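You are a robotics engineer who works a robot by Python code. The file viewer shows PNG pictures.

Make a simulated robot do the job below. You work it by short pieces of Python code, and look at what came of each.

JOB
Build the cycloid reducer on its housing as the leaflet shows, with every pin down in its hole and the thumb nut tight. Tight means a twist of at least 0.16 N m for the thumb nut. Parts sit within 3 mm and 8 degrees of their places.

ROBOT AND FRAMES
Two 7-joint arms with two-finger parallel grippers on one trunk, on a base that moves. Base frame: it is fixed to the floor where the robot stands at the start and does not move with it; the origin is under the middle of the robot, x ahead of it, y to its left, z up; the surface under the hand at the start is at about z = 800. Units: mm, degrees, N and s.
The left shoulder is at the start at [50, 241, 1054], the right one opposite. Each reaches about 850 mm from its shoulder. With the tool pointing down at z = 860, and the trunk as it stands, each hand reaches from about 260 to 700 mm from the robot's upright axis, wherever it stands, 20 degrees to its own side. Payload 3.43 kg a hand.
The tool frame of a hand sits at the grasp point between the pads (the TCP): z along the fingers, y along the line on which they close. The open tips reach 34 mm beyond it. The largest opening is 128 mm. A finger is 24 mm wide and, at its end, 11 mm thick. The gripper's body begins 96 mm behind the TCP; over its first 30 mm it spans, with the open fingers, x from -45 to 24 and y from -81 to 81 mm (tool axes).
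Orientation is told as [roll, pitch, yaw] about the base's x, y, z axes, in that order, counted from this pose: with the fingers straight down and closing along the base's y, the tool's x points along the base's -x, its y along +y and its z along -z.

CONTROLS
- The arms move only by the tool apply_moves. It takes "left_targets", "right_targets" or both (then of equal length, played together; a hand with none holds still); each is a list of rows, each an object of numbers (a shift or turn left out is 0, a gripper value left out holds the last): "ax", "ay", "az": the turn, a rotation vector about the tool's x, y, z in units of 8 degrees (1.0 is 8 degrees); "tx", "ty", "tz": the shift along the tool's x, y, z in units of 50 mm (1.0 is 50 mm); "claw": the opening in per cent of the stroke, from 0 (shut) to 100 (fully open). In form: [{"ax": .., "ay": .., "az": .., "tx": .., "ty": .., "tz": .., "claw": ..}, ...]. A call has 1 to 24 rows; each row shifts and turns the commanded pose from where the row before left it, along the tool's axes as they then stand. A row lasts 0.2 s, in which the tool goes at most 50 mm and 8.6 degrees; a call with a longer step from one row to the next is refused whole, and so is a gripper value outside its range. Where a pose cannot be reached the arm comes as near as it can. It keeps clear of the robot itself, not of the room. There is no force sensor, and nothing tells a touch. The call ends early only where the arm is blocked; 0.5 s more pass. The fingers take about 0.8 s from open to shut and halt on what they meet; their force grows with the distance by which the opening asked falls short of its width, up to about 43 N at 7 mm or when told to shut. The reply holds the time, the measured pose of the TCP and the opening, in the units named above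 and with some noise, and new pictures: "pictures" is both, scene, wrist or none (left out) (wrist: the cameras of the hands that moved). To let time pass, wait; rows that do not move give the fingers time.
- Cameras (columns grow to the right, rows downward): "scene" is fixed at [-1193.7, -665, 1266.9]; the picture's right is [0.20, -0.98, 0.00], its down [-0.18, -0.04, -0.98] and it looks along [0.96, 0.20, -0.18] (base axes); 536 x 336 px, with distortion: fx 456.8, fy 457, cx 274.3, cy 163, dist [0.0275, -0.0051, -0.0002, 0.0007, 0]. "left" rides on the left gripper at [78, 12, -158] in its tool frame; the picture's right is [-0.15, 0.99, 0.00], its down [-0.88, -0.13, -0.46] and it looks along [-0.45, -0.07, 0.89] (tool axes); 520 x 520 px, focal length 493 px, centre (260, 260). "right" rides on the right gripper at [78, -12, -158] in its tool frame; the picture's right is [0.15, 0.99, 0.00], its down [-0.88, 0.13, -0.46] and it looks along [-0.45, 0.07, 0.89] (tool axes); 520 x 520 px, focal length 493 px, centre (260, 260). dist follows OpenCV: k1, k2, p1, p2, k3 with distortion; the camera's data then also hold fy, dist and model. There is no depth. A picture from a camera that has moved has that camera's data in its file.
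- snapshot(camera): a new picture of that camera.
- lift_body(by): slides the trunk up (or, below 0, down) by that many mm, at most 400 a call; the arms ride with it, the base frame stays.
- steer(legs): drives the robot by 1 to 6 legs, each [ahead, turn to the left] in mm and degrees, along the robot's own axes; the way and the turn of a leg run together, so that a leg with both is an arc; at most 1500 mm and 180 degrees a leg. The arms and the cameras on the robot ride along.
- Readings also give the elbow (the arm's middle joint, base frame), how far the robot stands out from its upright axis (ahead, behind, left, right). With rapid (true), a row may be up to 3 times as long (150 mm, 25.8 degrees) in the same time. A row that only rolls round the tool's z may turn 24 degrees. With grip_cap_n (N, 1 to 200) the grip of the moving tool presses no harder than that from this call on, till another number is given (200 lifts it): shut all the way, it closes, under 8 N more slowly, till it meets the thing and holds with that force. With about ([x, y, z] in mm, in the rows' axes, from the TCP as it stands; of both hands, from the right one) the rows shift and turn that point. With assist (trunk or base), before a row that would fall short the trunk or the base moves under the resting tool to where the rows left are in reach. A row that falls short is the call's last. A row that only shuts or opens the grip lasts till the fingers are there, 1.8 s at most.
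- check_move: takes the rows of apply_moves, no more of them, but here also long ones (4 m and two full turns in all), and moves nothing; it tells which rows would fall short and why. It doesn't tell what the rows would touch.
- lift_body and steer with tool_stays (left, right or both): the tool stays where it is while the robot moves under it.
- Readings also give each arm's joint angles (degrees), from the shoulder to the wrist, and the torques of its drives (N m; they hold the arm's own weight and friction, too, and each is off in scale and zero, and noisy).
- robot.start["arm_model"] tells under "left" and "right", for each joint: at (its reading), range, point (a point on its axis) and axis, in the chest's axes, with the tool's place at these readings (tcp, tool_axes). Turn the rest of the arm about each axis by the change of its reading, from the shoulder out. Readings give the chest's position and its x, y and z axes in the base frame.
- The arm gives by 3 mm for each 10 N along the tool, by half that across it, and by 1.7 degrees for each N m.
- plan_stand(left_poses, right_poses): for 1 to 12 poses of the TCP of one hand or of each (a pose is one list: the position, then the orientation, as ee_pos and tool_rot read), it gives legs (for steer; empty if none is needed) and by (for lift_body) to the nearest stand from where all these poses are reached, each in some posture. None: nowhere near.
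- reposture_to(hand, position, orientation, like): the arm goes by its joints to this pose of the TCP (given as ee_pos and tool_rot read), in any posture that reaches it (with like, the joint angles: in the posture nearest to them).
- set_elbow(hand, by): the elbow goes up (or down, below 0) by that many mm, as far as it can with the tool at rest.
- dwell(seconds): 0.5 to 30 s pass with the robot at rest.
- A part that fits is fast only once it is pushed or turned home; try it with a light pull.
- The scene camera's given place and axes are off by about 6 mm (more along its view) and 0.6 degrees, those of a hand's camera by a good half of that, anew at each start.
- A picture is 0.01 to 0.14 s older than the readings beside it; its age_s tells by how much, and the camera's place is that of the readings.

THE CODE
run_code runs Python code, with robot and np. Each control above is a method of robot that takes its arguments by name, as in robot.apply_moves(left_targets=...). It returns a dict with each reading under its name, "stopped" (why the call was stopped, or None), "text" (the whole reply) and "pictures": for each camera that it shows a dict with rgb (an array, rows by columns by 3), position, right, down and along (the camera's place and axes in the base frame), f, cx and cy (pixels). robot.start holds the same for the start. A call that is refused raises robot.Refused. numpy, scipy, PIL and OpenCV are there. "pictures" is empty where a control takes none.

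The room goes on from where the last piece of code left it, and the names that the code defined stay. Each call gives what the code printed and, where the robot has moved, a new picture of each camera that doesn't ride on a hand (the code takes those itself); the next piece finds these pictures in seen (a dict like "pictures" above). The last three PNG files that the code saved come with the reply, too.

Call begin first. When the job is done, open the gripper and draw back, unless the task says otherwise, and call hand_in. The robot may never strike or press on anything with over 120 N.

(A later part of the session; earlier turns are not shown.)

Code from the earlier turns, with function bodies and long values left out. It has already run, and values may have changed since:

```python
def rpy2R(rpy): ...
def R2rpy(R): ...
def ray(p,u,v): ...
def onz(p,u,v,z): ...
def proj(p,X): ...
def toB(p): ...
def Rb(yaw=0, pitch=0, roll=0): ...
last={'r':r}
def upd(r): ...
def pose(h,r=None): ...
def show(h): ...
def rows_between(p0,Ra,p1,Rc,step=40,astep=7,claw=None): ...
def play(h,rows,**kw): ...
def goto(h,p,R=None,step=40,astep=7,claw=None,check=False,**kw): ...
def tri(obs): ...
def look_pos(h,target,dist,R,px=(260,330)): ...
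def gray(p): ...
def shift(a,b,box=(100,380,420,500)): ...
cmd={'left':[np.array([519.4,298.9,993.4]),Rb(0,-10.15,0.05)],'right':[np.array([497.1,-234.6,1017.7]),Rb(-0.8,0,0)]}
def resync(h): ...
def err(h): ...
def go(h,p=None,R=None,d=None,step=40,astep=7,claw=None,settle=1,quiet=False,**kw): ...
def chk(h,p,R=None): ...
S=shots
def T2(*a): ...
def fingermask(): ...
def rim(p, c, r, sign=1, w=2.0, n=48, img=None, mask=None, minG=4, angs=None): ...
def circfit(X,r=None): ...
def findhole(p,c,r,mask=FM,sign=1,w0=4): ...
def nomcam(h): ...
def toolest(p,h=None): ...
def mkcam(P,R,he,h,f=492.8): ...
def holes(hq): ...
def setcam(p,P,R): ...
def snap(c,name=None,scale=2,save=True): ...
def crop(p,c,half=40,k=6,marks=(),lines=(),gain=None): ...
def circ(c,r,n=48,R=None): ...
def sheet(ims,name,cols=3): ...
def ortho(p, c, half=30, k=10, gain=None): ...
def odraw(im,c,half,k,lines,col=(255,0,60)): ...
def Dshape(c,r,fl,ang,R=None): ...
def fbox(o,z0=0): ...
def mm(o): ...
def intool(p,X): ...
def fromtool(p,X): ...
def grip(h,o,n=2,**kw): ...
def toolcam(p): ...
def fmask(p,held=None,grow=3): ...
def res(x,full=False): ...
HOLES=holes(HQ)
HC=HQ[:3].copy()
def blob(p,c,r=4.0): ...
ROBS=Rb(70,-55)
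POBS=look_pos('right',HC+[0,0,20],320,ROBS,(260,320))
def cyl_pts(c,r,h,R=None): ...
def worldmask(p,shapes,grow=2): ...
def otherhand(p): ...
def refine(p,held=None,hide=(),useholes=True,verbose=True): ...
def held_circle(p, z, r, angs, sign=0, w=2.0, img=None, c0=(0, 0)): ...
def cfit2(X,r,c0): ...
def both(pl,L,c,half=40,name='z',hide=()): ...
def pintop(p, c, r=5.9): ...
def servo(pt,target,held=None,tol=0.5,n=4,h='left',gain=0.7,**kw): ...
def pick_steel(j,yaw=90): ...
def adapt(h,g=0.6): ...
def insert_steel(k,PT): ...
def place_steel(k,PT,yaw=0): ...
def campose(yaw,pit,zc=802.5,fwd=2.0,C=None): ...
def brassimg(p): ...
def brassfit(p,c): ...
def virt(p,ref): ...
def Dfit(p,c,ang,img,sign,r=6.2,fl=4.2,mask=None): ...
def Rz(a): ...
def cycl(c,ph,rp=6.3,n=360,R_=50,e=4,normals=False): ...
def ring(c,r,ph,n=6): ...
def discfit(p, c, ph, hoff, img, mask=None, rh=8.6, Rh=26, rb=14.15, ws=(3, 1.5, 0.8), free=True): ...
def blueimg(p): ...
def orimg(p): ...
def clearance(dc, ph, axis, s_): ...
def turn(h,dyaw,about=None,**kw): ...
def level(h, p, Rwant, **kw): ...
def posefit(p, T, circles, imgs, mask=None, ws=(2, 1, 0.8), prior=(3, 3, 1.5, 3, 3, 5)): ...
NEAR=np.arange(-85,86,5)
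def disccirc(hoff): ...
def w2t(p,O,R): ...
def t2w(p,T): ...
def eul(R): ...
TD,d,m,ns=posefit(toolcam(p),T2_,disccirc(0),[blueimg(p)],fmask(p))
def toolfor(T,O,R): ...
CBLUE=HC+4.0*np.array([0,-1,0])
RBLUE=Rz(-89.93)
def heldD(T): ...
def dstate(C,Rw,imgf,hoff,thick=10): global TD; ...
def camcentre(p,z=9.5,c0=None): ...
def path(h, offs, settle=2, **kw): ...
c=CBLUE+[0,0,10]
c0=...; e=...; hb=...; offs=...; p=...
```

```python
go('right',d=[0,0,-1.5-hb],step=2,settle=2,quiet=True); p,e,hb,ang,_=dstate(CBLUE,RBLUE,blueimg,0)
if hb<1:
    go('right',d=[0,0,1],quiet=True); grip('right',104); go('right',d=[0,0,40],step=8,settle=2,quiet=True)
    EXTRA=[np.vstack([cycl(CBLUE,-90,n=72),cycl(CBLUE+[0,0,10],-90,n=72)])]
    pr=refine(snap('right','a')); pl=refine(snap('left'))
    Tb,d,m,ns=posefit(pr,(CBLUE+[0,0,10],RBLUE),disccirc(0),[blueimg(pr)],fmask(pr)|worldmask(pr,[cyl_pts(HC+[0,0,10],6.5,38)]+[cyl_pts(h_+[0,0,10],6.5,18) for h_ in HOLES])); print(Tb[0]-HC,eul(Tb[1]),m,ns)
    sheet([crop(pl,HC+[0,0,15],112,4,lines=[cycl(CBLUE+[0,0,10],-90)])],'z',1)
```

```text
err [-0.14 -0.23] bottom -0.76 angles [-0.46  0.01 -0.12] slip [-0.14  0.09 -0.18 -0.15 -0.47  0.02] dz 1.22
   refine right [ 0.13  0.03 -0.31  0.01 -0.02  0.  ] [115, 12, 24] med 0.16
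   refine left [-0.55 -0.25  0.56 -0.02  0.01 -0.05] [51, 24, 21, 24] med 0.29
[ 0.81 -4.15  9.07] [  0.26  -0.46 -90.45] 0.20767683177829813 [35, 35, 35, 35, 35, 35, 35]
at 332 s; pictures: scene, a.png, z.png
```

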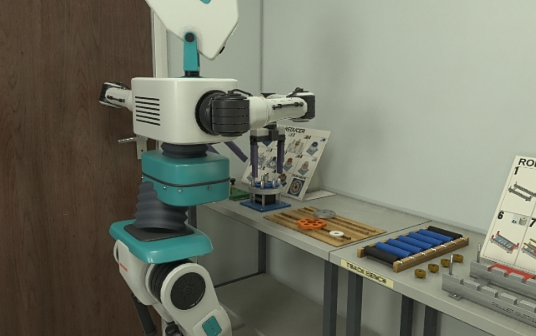

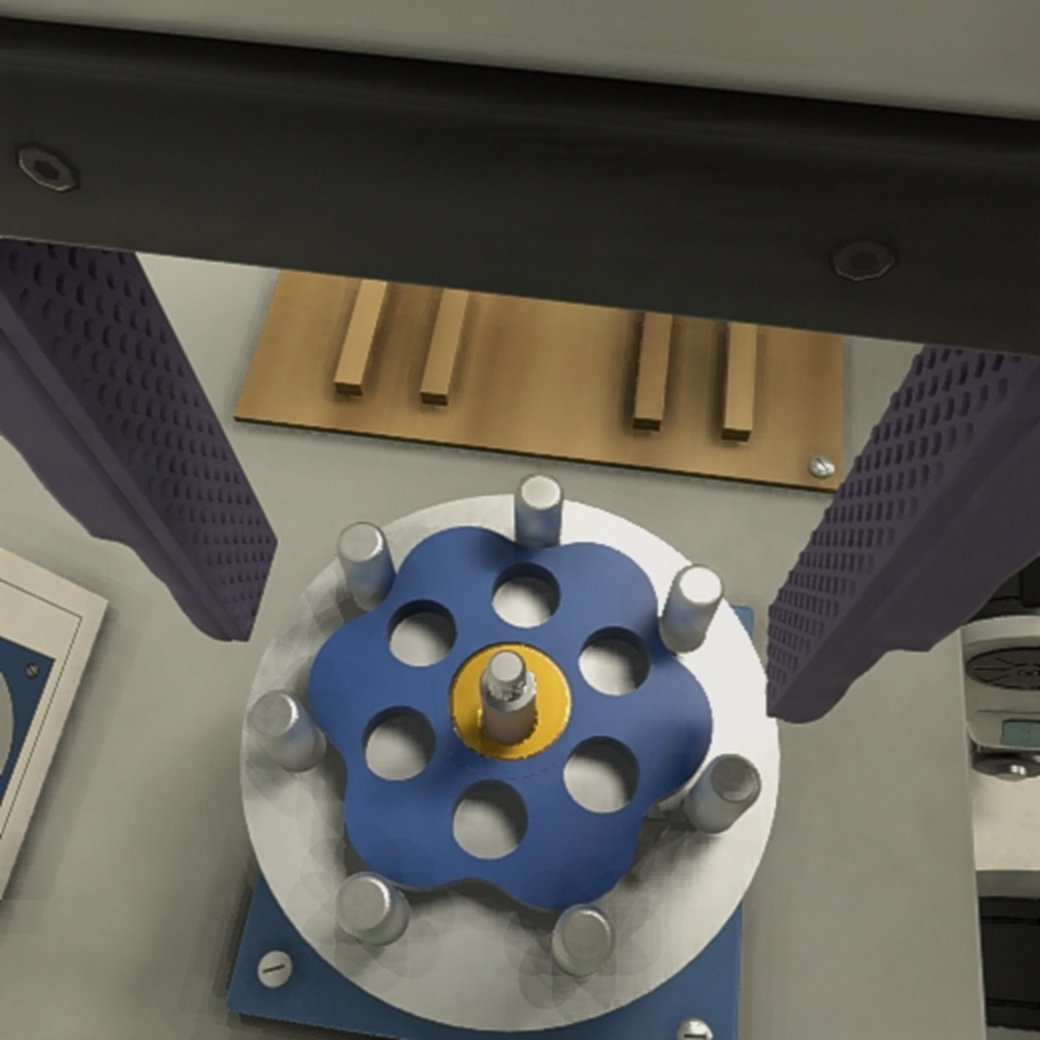

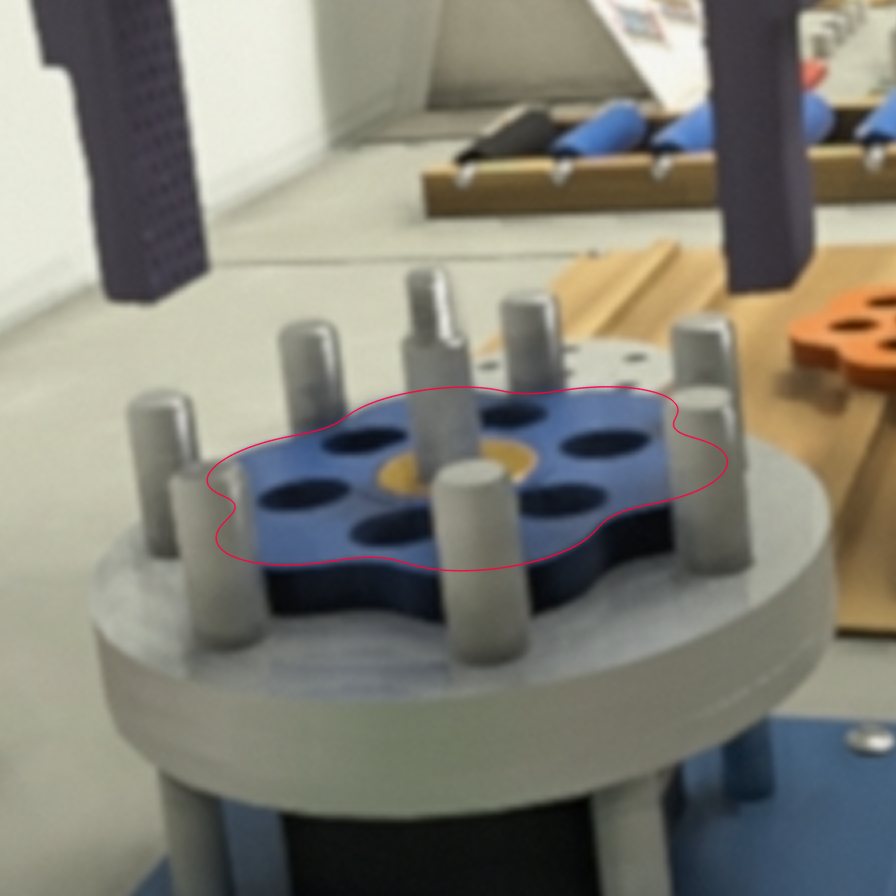

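```python
go('right',d=[0,0,50]); go('right',[500,-200,980],Rb(-90)); adapt('right')
W=np.array([477,-362,814.])
R=Rb(-60,-30); P=look_pos('right',W,260,R,(260,320)); print(P,chk('right',P,R))
R=Rb(0,-35); P=look_pos('right',W,260,R,(260,320)); print(P,chk('right',P,R))
go('right',[480,-340,930],Rb(-90)); snap('right','w1',save=False)
go('right',[490,-360,920],Rb(0),astep=8); snap('right','w2',save=False); show('right')
ims=[]
for n in('w1','w2','b2'):
    p=S[n]; b=p['rgb'][...,2].astype(np.float32)
    for z in(813,816):
        c=np.r_[W[:2],z]; d=p['position']-c; a=np.degrees(np.arctan2(d[1],d[0]))
        for w in(4,1.5): X=rim(p,c,21,-1,w,img=b,angs=a+180+np.arange(-95,96,5)); c,r_,e=circfit(X)
        c2=c.copy()
        for w in(2,1): X=rim(p,c2,6.5,1,w,img=b,angs=a+np.arange(-95,96,5)); c2,r2,e2=circfit(X)
        print(n,c,r_,e,c2,r2)
    ims.append(crop(p,W,55,6))
sheet(ims,'z',3)
```

```text
right [ 521.3    43.65 1001.56] err [ 1.88 -0.28  0.24 -0.02 -0.06 -0.55] open 103.5 q6,7 [93.9, -14.8] elb [ 427. -240. 1215.]
  large err right [-2.29  2.66 -0.7   0.4  -0.1  -0.2 ]
[ 450.25 -317.12  883.26] every row is in reach
[ 418.92 -362.73  878.45] right hand would fall short: row 5, 6, 7 (row 5: joint 4 at its end (1 is at the shoulder); short by 5.0 mm and 2.0 degrees; the last pose is in reach with the trunk moved by -300.0 mm; with assist the robot looks for a place from which the rows are in reach)
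   right [ 480. -340.  930.] err [-0.27  0.65  0.3   0.4  -0.1  -0.2 ] open 103.5 q6,7 [88.3, -31.7] elb [ 305. -585. 1175.]
   right [ 490. -360.  920.] err [-0.4  -0.76  0.6  -0.   -0.2  -0.2 ] open 103.5 q6,7 [87.2, -126.2] elb [ 293. -590. 1173.]
right pos [ 489.6 -360.8  920.6] rpy [-0.  -0.2 -0.2] open 103.5 q [87.2, 60.6, -91.1, 114.9, -92.9, 87.2, -126.2] elb [ 293. -590. 1173.] chestz 1180.4 t 338.4
w1 [ 477.73 -360.64  813.  ] 21.341170584853298 0.0402912902316892 [ 477.73 -360.56  813.  ] 6.129881505831146
w1 [ 477.62 -359.63  816.  ] 21.108560982636064 0.044095629947257464 [ 477.62 -359.55  816.  ] 6.075805148486609
w2 [ 477.82 -360.09  813.  ] 21.44084211842626 0.038887995823170485 [ 477.81 -360.08  813.  ] 6.1888875496966405
w2 [ 477.11 -360.25  816.  ] 21.199735201063373 0.03521889727603167 [ 477.09 -360.23  816.  ] 6.10916678915562
b2 [ 476.95 -361.47  813.  ] 21.302480648138157 0.043555683433673664 [ 476.96 -361.46  813.  ] 6.190911946102964
b2 [ 476.64 -361.03  816.  ] 21.093155735224073 0.031892755678892826 [ 476.66 -361.01  816.  ] 6.1292403751990765
at 338 s; pictures: scene, z.png
```

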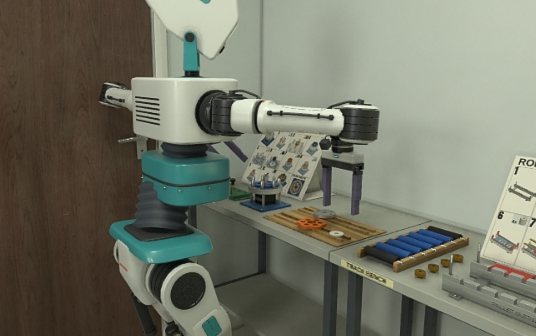

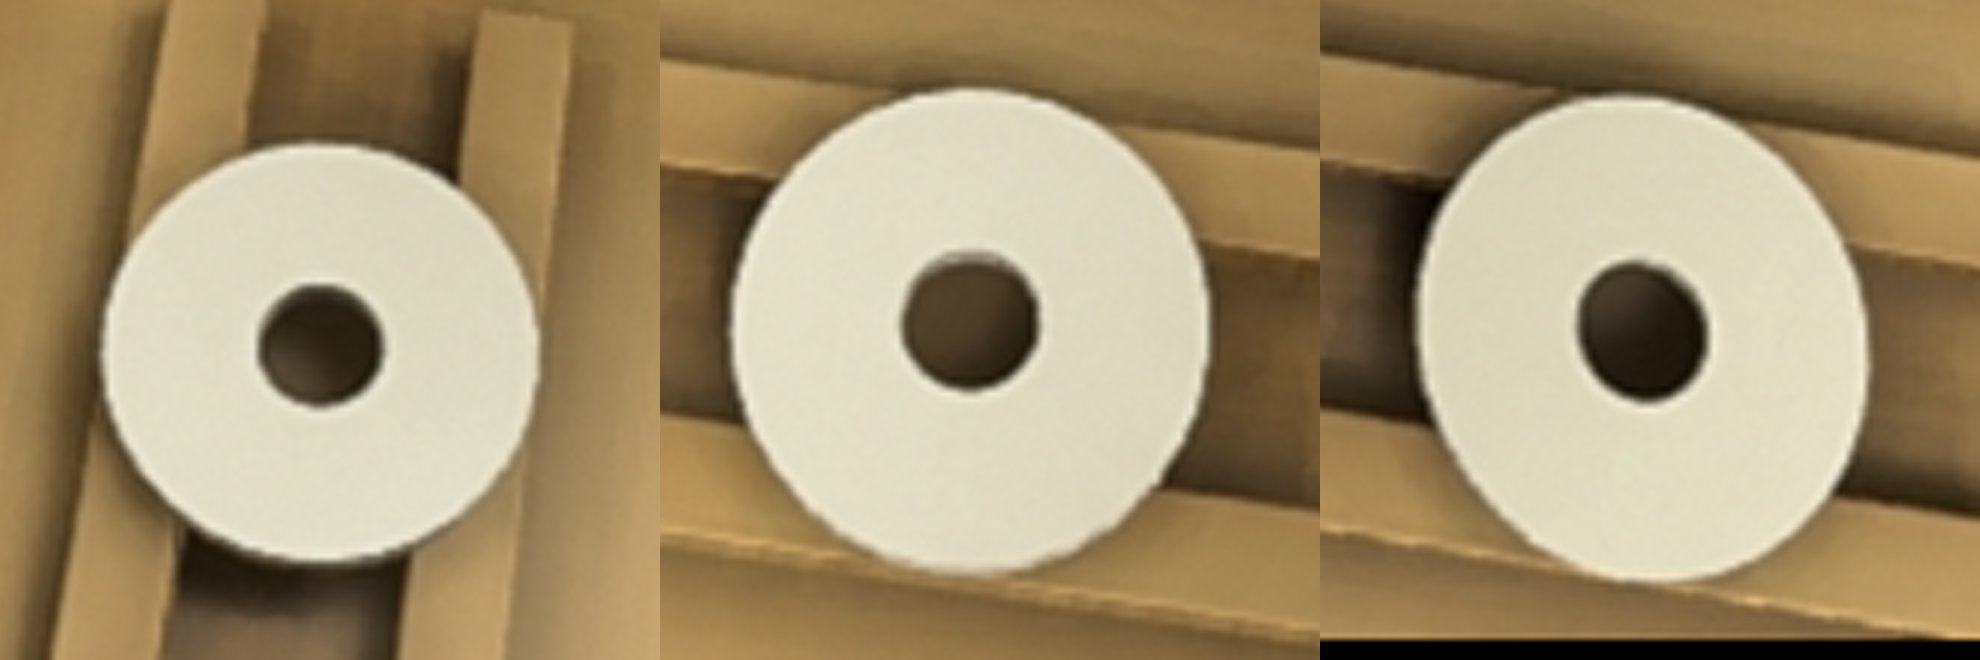

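```python
W=np.array([477.4,-360.3,815.5])
R=Rb(-60,-35); P=look_pos('right',W,260,R,(260,320)); print(P,chk('right',P,R))
go('right',P,R,astep=8,settle=2); p=snap('right','w3',save=False)
def washfit(p,c):
    b=p['rgb'][...,2].astype(np.float32); c=np.array(c,float); d=p['position']-c; a=np.degrees(np.arctan2(d[1],d[0]))
    for w in(4,1.5): X=rim(p,c,21.1,-1,w,img=b,angs=a+180+np.arange(-85,86,5),mask=fmask(p)); c,r_,e=cfit2(X,21.15,c)
    c2=c.copy()
    for w in(2,1): X=rim(p,c2,6.2,1,w,img=b,angs=a+np.arange(-85,86,5)); c2,r2,e2=cfit2(X,6.1,c2)
    return (c+c2)/2,np.linalg.norm(c-c2)
o=[]
for n in('w1','w2','b2','w3'):
    f=washfit(S[n],W); print(f); o.append((S[n],*proj(S[n],f[0])))
W=tri(o); print(W)
rails=[[[u_,-400,811.5],[u_,-320,811.5]] for u_ in(457,465,489,497)]
c=washfit(p,W)[0]
sheet([crop(p,W,60,8,lines=[circ(c,21),circ(c-[0,0,4],21)]+rails)],'z',1)
```

```text
[ 447.73 -310.37  879.95] every row is in reach
   right [ 447.73 -310.37  879.95] err [-1.12  0.87  0.65  0.21 -0.16 -0.43] open 103.5 q6,7 [109.2, -23.3] elb [ 394. -486. 1145.]
(array([ 477.63, -359.76,  815.5 ]), np.float64(0.04469011055467082))
(array([ 477.26, -360.21,  815.5 ]), np.float64(0.1771205059725574))
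(array([ 476.68, -361.06,  815.5 ]), np.float64(0.035792523818081776))
(array([ 478.36, -360.85,  815.5 ]), np.float64(0.14729172591830395))
[ 477.3  -360.22  816.04]
at 341 s; pictures: scene, z.png
```

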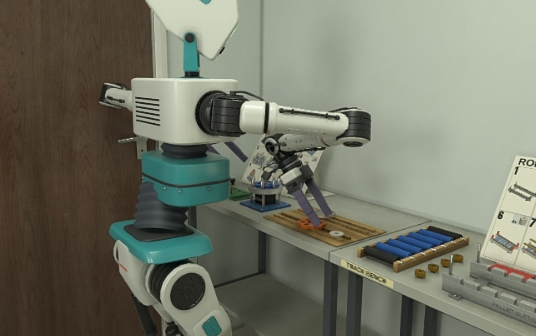

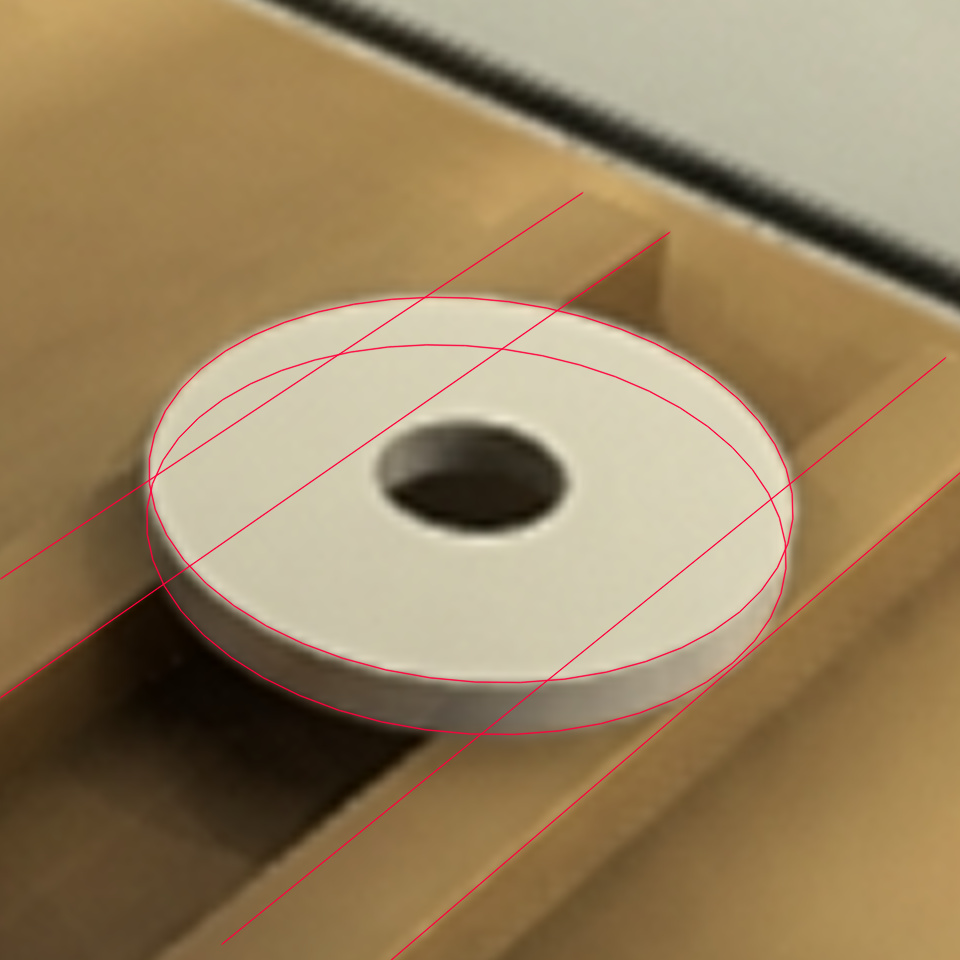

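```python
R=Rb(-90); G=np.array([0,0,34-3.8])
go('right',W-R@G+[0,0,40],R,claw=mm(56),astep=8); adapt('right')
go('right',W-R@G+[0,0,8],step=15,settle=2)
for i in range(3):
    p=snap('right'); c,ee=washfit(p,W); e=c-R@G-p['P']; print(c,ee,'err',e)
    if i==2: break
    go('right',d=e+[0,0,3 if i==0 else 0],R=R@p['RR'].T@cmd['right'][1],step=4,settle=2,quiet=True)
WC=[(np.zeros(3),21.15,-1,180+NEAR,0),(np.zeros(3),6.1,1,NEAR,0)]
def bl(p): return p['rgb'][...,2].astype(np.float32)
T1,d,m,ns=posefit(toolcam(p),w2t(p,c,np.eye(3)),WC,[bl(p)],fmask(p),prior=(2,2,0.5,1,1,1)); print(T1[0],d,m,ns)
if abs(e[2])<1.0:
    print(grip('right',0,grip_cap_n=20))
    go('right',d=[0,0,25],step=6,settle=2); p=snap('right','a')
    TW,d,m,ns=posefit(toolcam(p),T1,WC,[bl(p)],fmask(p),prior=(2,2,0.5,3,3,1)); print(TW[0],d,m,ns,last['r']['right_opening'])
```

```text
right [ 477.3  -360.22  886.24] err [-1.02 -1.41 -0.34  0.2   0.1  -0.4 ] open 56.0 q6,7 [82.0, -34.8] elb [ 288. -597. 1164.]
   right [ 477.3  -360.22  854.24] err [ 0.79 -0.92  0.36  0.2   0.1  -0.4 ] open 56.0 q6,7 [78.4, -34.6] elb [ 291. -592. 1155.]
[ 478.67 -360.15  816.04] 0.1836987291703403 err [ 0.65  1.25 -9.36]
[ 478.2  -360.07  816.04] 0.18290225787552358 err [-0.7  -0.53 -2.4 ]
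[ 478.49 -359.87  816.04] 0.20654989892977374 err [ 0.03  0.71 -0.05]
[ 0.9   0.18 30.06] [-0.02  0.13  0.19 -0.67  0.05 -0.  ] 0.1955822339297389 [35, 35]
41.8
   right [ 477.25 -359.5   870.48] err [ 1.42 -0.48  0.02  0.34 -0.23 -0.42] open 41.0 q6,7 [80.7, -35.0] elb [ 294. -589. 1159.]
[ 1.07 -0.37 30.02] [-0.55  0.17  0.04  0.05 -0.1   0.  ] 0.19773504518623153 [23, 35] 41.0
at 349 s; pictures: scene, a.png
```

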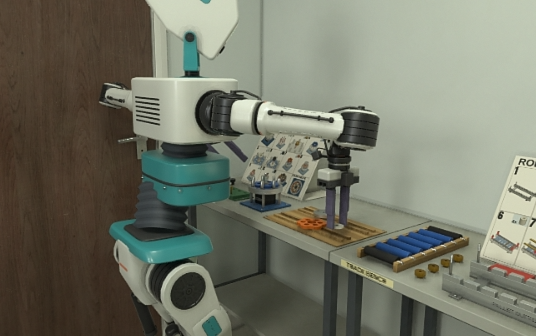

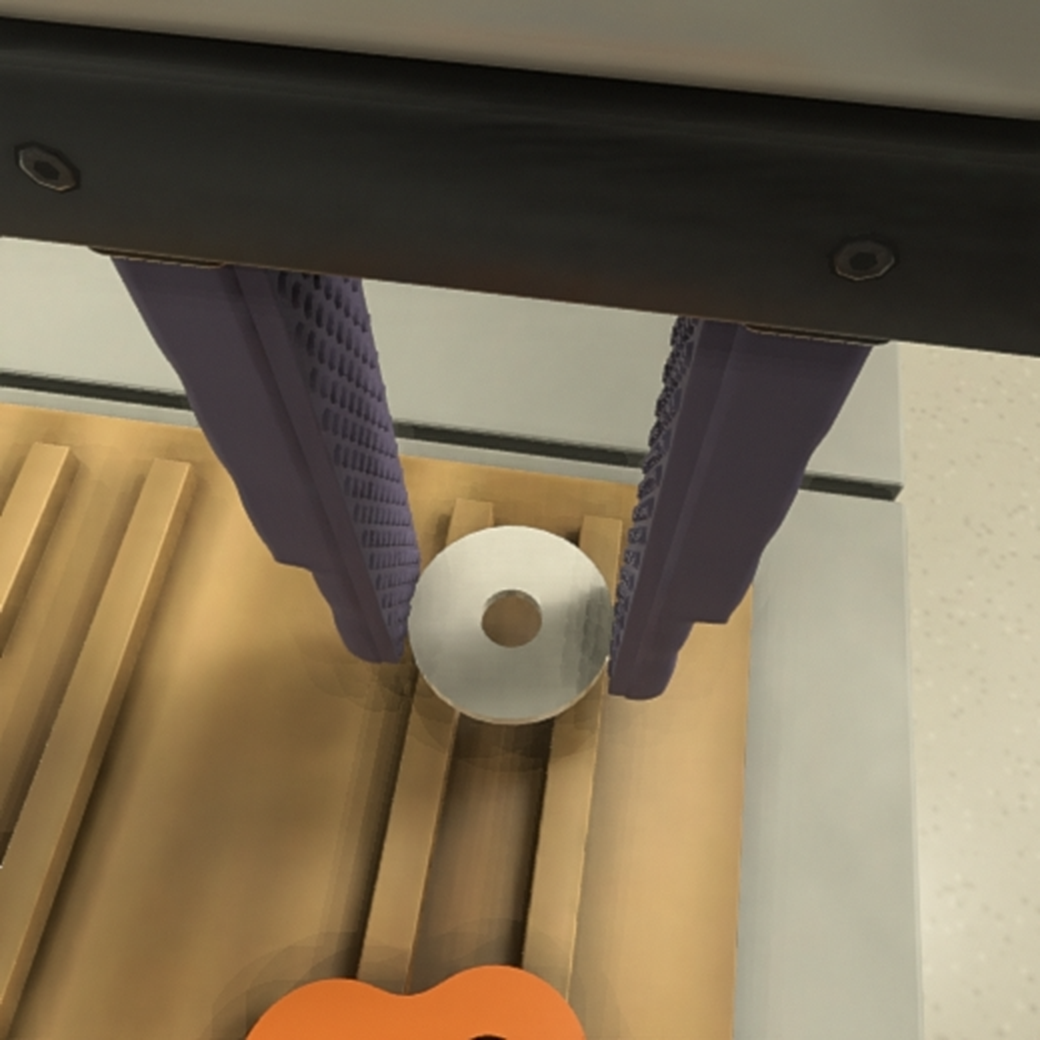

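```python
PW=TW[0]+[0,0,4]; HELD=[cyl_pts(TW[0],21.5,4.5)]
go('right',d=[0,0,115]); go('right',HC+[0,0,70]-R@PW,R); adapt('right')
go('right',HC+[0,0,52]-R@PW,step=10,settle=2)
p,X,e=servo(PW,HC,HELD,h='right',tol=0.6)
go('right',d=e*0.5+[0,0,HC[2]+37.5-X[2]],step=4,settle=2,quiet=True)
p,X,e=servo(PW,HC,HELD,h='right',tol=0.35,n=6); dz0=p['P'][2]-cmd['right'][0][2]
def side(L=(),half=75,k=6,c=None,hide=()):
    pl=refine(snap('left'),verbose=False,hide=hide); return crop(pl,HC+[0,0,28] if c is None else c,half,k,lines=L)
sheet([crop(p,HC+[0,0,38],75,6,lines=[circ(HC+[0,0,47],3.3),Dshape(HC+[0,0,34.5],6,4,-90)]),side([circ(X,21)])],'z',2)
```

```text
large err right [ 2.07 -2.16 -0.18  0.34 -0.13 -0.32]
   right [522.87  53.96 979.59] err [ 0.61 -0.47 -2.19  0.2  -0.4  -0.5 ] open 41.0 q6,7 [91.6, -14.9] elb [ 423. -231. 1205.]
   right [522.87  53.96 961.59] err [ 1.99 -1.01  0.61  0.1  -0.4  -0.5 ] open 41.0 q6,7 [90.2, -14.8] elb [ 425. -231. 1196.]
   servo 0 err [-1.7   1.57] height 53.36
   servo 1 err [-0.57 -0.46] height 53.48
   servo 2 err [-0.71 -0.35] height 54.42
  large err right [ 1.8  -2.15  1.61  0.1  -0.4  -0.5 ]
   servo 3 err [-0.03  0.54] height 54.49
  large err right [ 2.47 -0.41  1.4   0.1  -0.4  -0.5 ]
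   servo 0 err [-0.24 -0.3 ] height 37.56
  large err right [ 2.7  -0.28  1.5   0.1  -0.4  -0.5 ]
   servo 1 err [-0.36 -0.26] height 37.65
  large err right [ 2.95 -0.1   1.5   0.1  -0.4  -0.5 ]
   servo 2 err [-0.35 -0.26] height 37.66
  large err right [ 2.63  0.12  1.7   0.1  -0.4  -0.5 ]
   servo 3 err [ 0.48 -0.9 ] height 37.68
  large err right [ 2.7   0.44  1.7   0.1  -0.4  -0.5 ]
   servo 4 err [-0.21 -0.36] height 37.67
  large err right [ 2.53  0.29  2.3   0.1  -0.4  -0.5 ]
   servo 5 err [0.14 0.6 ] height 37.74
at 361 s; pictures: scene, z.png
```

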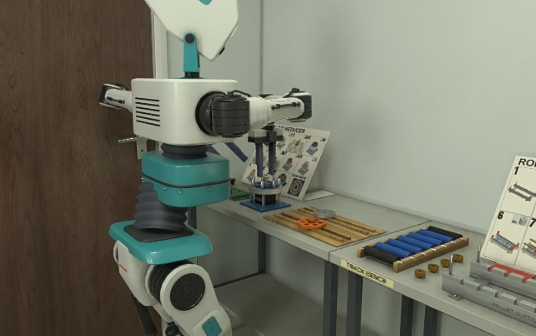

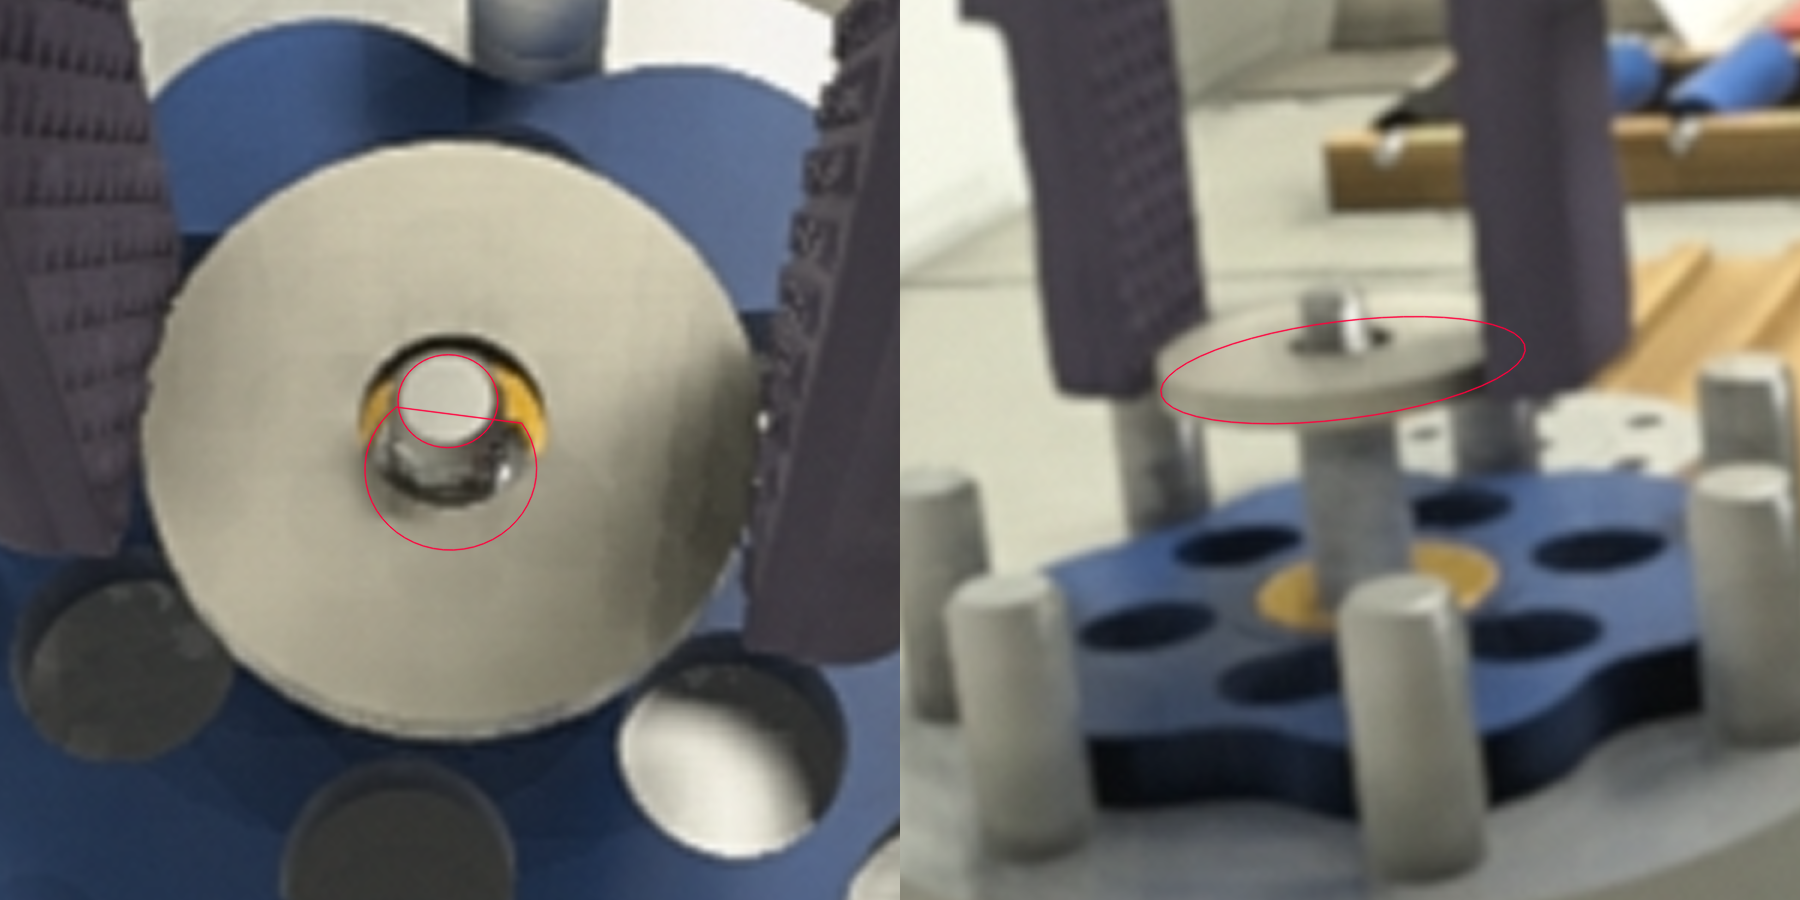

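```python
adapt('right',0.8); dz0=p['P'][2]-cmd['right'][0][2]
def wstate():
    p=refine(snap('right'),held=HELD,verbose=False)
    T,d,m,ns=posefit(toolcam(p),TW,[(np.zeros(3),21.15,-1,180+NEAR,0),(np.array([0,0,-4.]),21.0,0,np.arange(-50,51,5),0)],[gray(p)],fmask(p),prior=(2,2,0.5,5,5,1))
    X=fromtool(p,PW); e=HC-X; e[2]=0; push=p['P'][2]-cmd['right'][0][2]-dz0
    print('  err',e[:2],'bottom',round(X[2]-HC[2],2),'push',round(push,2),'slip',d,ns); return p,X,e,push
go('right',d=[0.1,0.7,-1.5],settle=2,quiet=True); p,X,e,push=wstate()
go('right',d=e*0.6+[0,0.1,HC[2]+32.3-X[2]],step=1.5,settle=2,quiet=True); p,X,e,push=wstate()
sheet([crop(p,HC+[0,0,38],75,6),side([circ(X,21)])],'z',2)
```

```text
err [-0.32 -0.37] bottom 36.19 push -0.05 slip [ 0.07 -0.2  -0.08  0.7   0.31  0.  ] [23, 21]
  err [ 0.22 -0.17] bottom 31.81 push -0.54 slip [ 0.09 -0.19 -0.06  0.72  0.36 -0.  ] [23, 21]
at 363 s; pictures: scene, z.png
```

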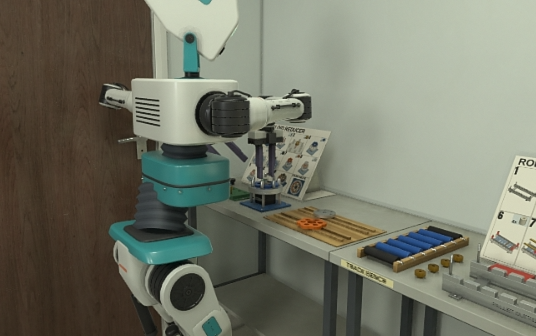

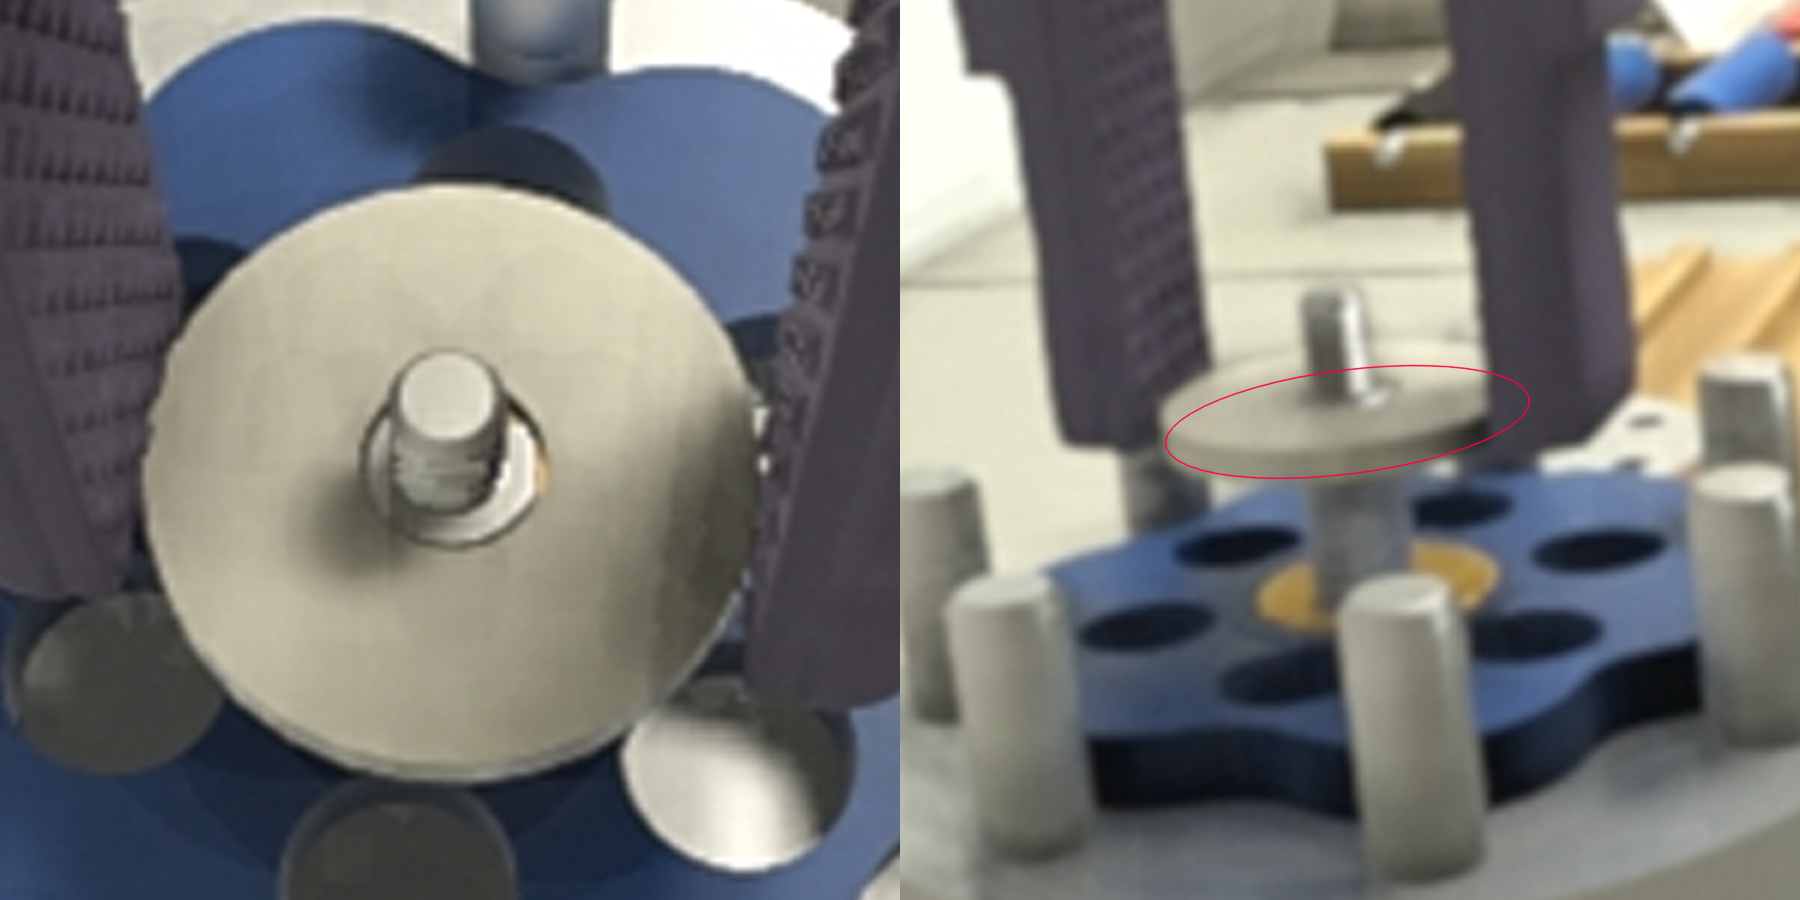

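```python
go('right',d=[0,0,HC[2]+20-X[2]],step=3,settle=2,quiet=True); p,X,e,push=wstate()
assert push<2
go('right',d=e*0.5+[0,0,HC[2]+10.5-X[2]],step=3,settle=2,quiet=True); p,X,e,push=wstate()
assert X[2]-HC[2]<12.5
grip('right',49); go('right',d=[0,0,50],step=10,settle=2,quiet=True)
p=refine(snap('right'))
sheet([crop(p,HC+[0,0,18],112,4),side([circ(HC+[0,0,14],21)])],'z',2)
```

```text
err [ 0.26 -0.14] bottom 21.24 push 0.7 slip [ 0.07 -0.2  -0.02  0.87  0.2   0.  ] [23, 21]
  err [ 0.42 -0.26] bottom 11.09 push 1.28 slip [ 0.35 -1.07 -0.08  5.37  1.21  0.  ] [18, 20]
   refine right [ 0.07 -0.09 -0.06  0.02 -0.01  0.  ] [113, 24, 24] med 0.17
at 368 s; pictures: scene, z.png
```

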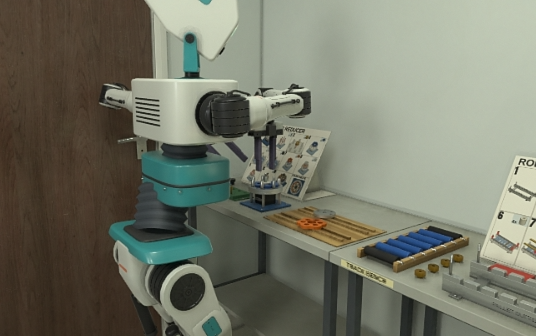

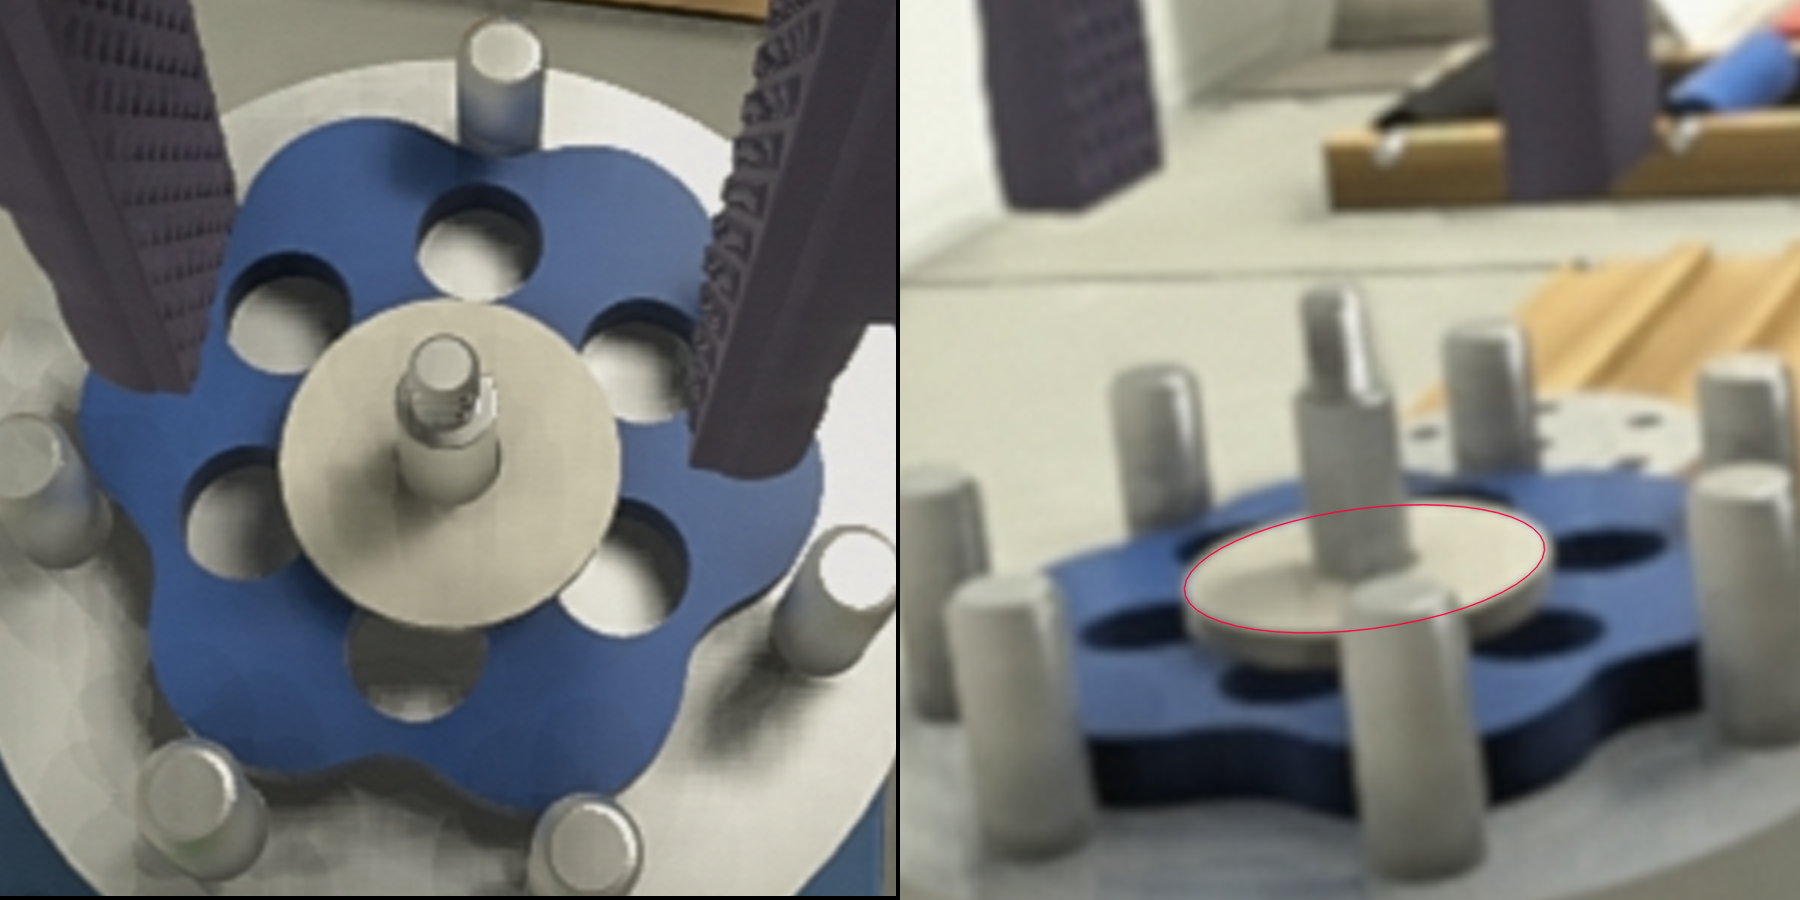

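```python
go('right',d=[0,0,40],claw=100); go('right',[500,-150,1000],Rb(-60)); go('right',R=Rb(30),astep=8.3,quiet=True)
print(chk('right',POBS,ROBS)); go('right',POBS,ROBS,astep=8); adapt('right'); show('right')
go('left',[470,250,980],Rb(-75,0),astep=8); go('left',R=Rb(200),astep=8.3,claw=mm(46)); show('left')
CK=np.array([424,339.5,810.])
P,R=campose(30,22,zc=802.3,fwd=4,C=CK); print(P,chk('left',P+[0,0,50],R))
go('left',P+[0,0,110],R); go('left',P+[0,0,45],settle=2); adapt('left'); show('left')
p=snap('left','a')
sheet([ortho(p,CK,25,16,gain=0.5)],'z',1)
```

```text
right [ 521.85   54.53 1008.5 ] err [-1.31 -0.53  1.6  -0.   -0.1  -0.5 ] open 128.2 q6,7 [94.5, -14.9] elb [ 422. -231. 1219.]
  large err right [-0.86  1.49 -2.4   0.01 -0.22 -0.5 ]
every row is in reach
   right [479.95 -72.6  951.82] err [ 1.24  0.54  0.38  0.11 -0.28 -0.23] open 128.2 q6,7 [36.0, -165.6] elb [ 335. -545. 1093.]
right pos [481.2 -72.1 952.2] rpy [ -0.4 -55.2  70.1] open 128.2 q [66.4, 47.0, -84.3, 127.0, -121.8, 36.0, -165.6] elb [ 335. -545. 1093.] chestz 1181.3 t 375.9
   left [470. 250. 980.] err [-0.82  1.19  0.7  -0.1  -0.03  0.  ] open 128.0 q6,7 [101.0, 149.8] elb [ 248.  444. 1161.]
   left [470. 250. 980.] err [-0.94  0.56  0.6  -0.19 -0.07  0.1 ] open 49.9 q6,7 [101.6, 64.9] elb [ 248.  442. 1154.]
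left pos [469.1 250.6 980.6] rpy [   0.2    0.  -159.9] open 49.9 q [73.3, 72.8, -63.2, 117.9, -89.2, 101.6, 64.9] elb [ 248.  442. 1154.] chestz 1177.5 t 380.8
[419.14 336.69 838.32] every row is in reach
   left [419.14 336.69 948.32] err [ 0.51 -1.95  1.28  0.13 -0.04  0.04] open 45.7 q6,7 [75.1, 73.0] elb [  98.  459. 1209.]
   left [419.14 336.69 883.32] err [-0.48 -1.88  0.08  0.13 -0.04  0.04] open 45.7 q6,7 [66.3, 79.8] elb [ 117.  466. 1200.]
left pos [418.7 334.8 883.4] rpy [  -0.1   22.1 -150. ] open 45.7 q [56.1, 99.5, -77.7, 137.6, -125.3, 66.3, 79.8] elb [ 117.  466. 1200.] chestz 1177.5 t 383.1
at 383 s; pictures: scene, a.png, z.png
```

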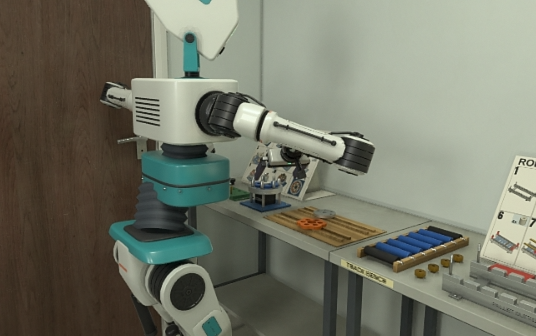

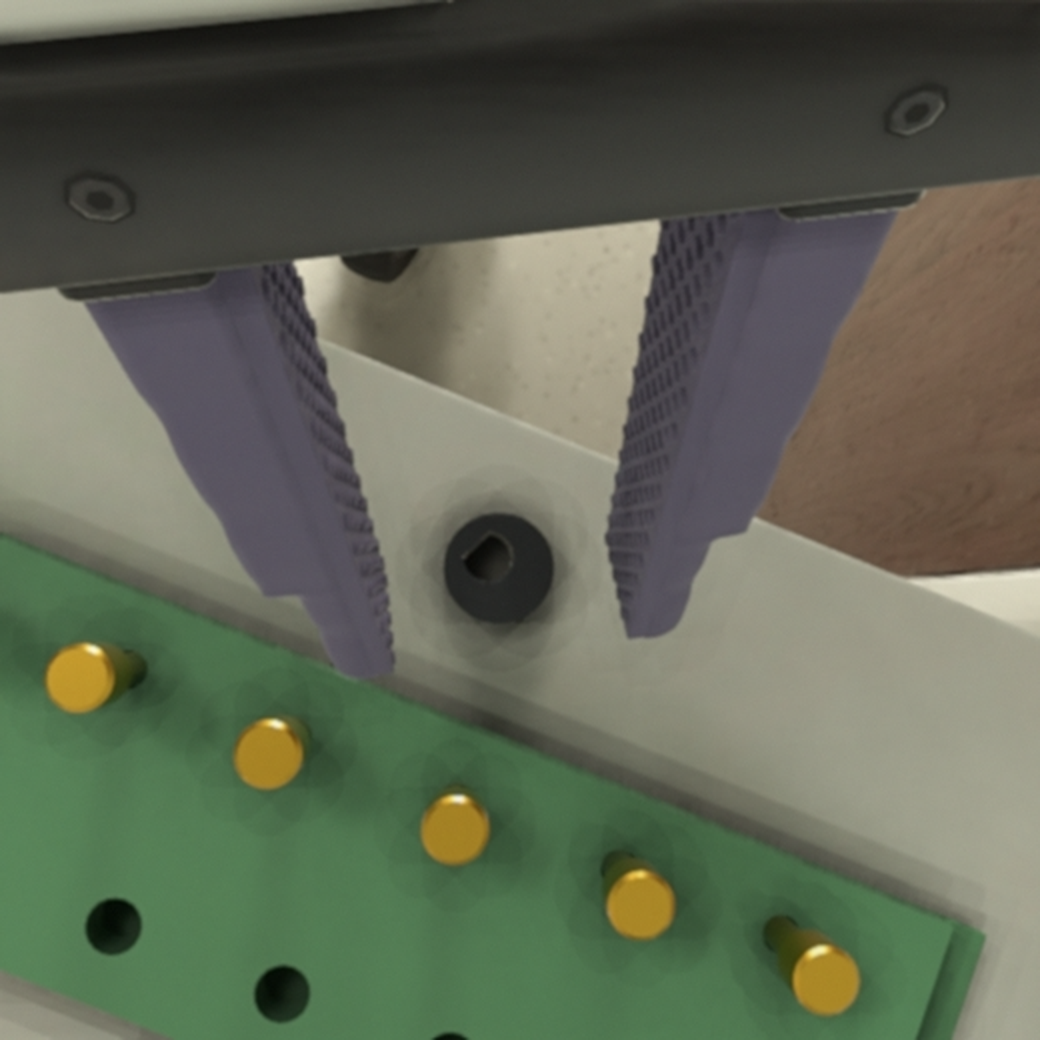

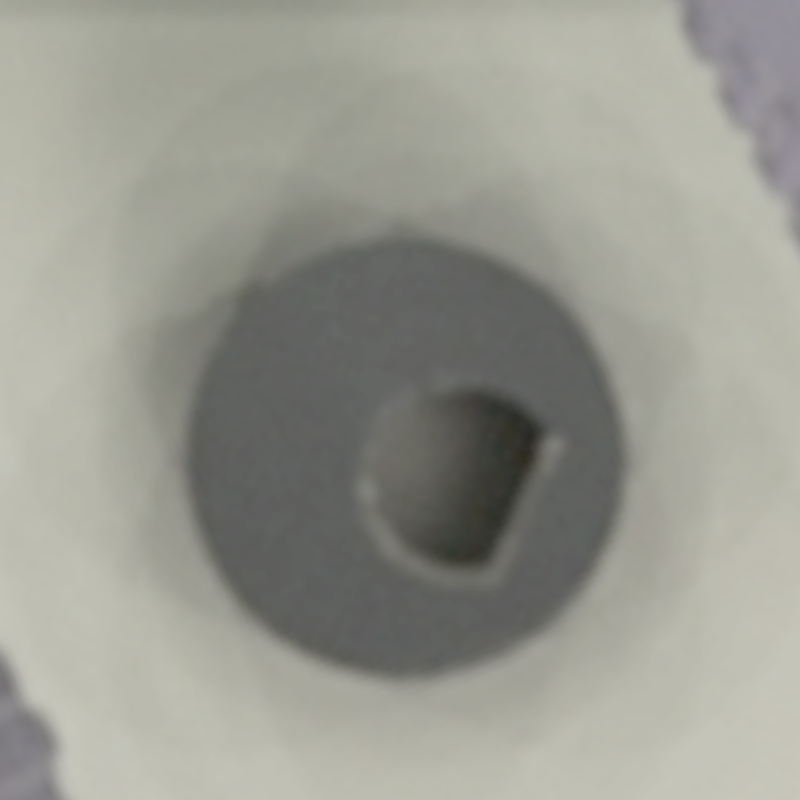

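```python
def darkfit(p,c,r=13.7):
    c=np.array(c,float)
    for w in(4,2,1):
        X=rim(p,c,r,1,w,mask=fmask(p),minG=6); c,r_,e=circfit(X)
    return c,r_,e,len(X)
f=darkfit(p,[420.3,339.1,810]); print(f); CK=f[0]
P,R=campose(0,22,zc=802.3,fwd=4.5,C=CK); print(P,chk('left',P,R))
go('left',P+[0,0,25],R,settle=2); adapt('left')
for i in range(3):
    p=snap('left'); f=darkfit(p,CK); assert f[3]>30 and np.linalg.norm(f[0]-CK)<3
    CK=f[0]; P,R=campose(0,22,zc=802.5,fwd=4.5,C=CK); e=P-p['P']; print(f,e)
    if i==2: break
    go('left',d=e+[0,0,8 if i==0 else 0],step=6,settle=2,quiet=True)
show('left')
print(grip('left',0,grip_cap_n=20)); pg=snap('left'); print(pg['P'],R2rpy(pg['RR']))
go('left',d=[0,0,40],step=10,settle=2); p=snap('left','a'); v=virt(p,pg)
fo=darkfit(v,CK); print(fo)
c0=fo[0]+4*np.array([np.cos(np.radians(-115)),np.sin(np.radians(-115)),0])
fd=Dfit(v,c0,-115,gray(v),-1); print(fd); dd=fd[0]-fo[0]; print('ecc',np.linalg.norm(dd),np.degrees(np.arctan2(dd[1],dd[0])),v['position'])
sheet([odraw(ortho(v,fo[0],18,20),fo[0],18,20,[circ(fo[0],fo[1]),Dshape(*fd[:4])])],'z',1)
```

```text
(array([420.35, 339.18, 810.  ]), np.float64(13.83682149272314), np.float64(0.045192467586038454), 48)
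[414.24 339.18 838.32] every row is in reach
   left [414.24 339.18 863.32] err [ 1.23  1.07  0.68  0.   -0.2   0.1 ] open 45.7 q6,7 [44.9, 39.9] elb [  85.  458. 1222.]
(array([421.18, 338.3 , 810.  ]), np.float64(13.953259342420814), np.float64(0.04885500921732433), 48) [  0.17  -2.88 -25.15]
(array([421.4 , 337.86, 810.  ]), np.float64(13.95603299692169), np.float64(0.05339109334490644), 48) [ 0.25  0.64 -7.8 ]
(array([421.5 , 338.35, 810.  ]), np.float64(14.02254519242627), np.float64(0.03645455128573172), 46) [-0.5   0.53 -0.61]
left pos [415.8 337.4 840.4] rpy [  -0.1   22.2 -179.8] open 45.7 q [51.5, 103.4, -84.9, 130.9, -123.9, 42.7, 44.4] elb [ 101.  462. 1211.] chestz 1177.5 t 386.7
26.7
[415.82 337.7  839.13] [  -0.07   22.19 -179.9 ]
   left [415.4  337.58 878.78] err [-0.7   0.03 -1.48  0.09 -0.2   0.14] open 26.7 q6,7 [46.9, 39.0] elb [  84.  457. 1222.]
(array([421.47, 337.61, 810.  ]), np.float64(13.856289932784769), np.float64(0.013719690591653233), 28)
(array([420.06, 333.93, 810.  ]), np.float64(6.348747545593651), np.float64(4.55688543816553), np.float64(-114.80321878363702), np.float64(0.04618632440679615), 36, 20)
ecc 3.9405206464134013 -110.96451349266667 [ 429.49  329.32 1013.87]
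at 390 s; pictures: scene, a.png, z.png
```

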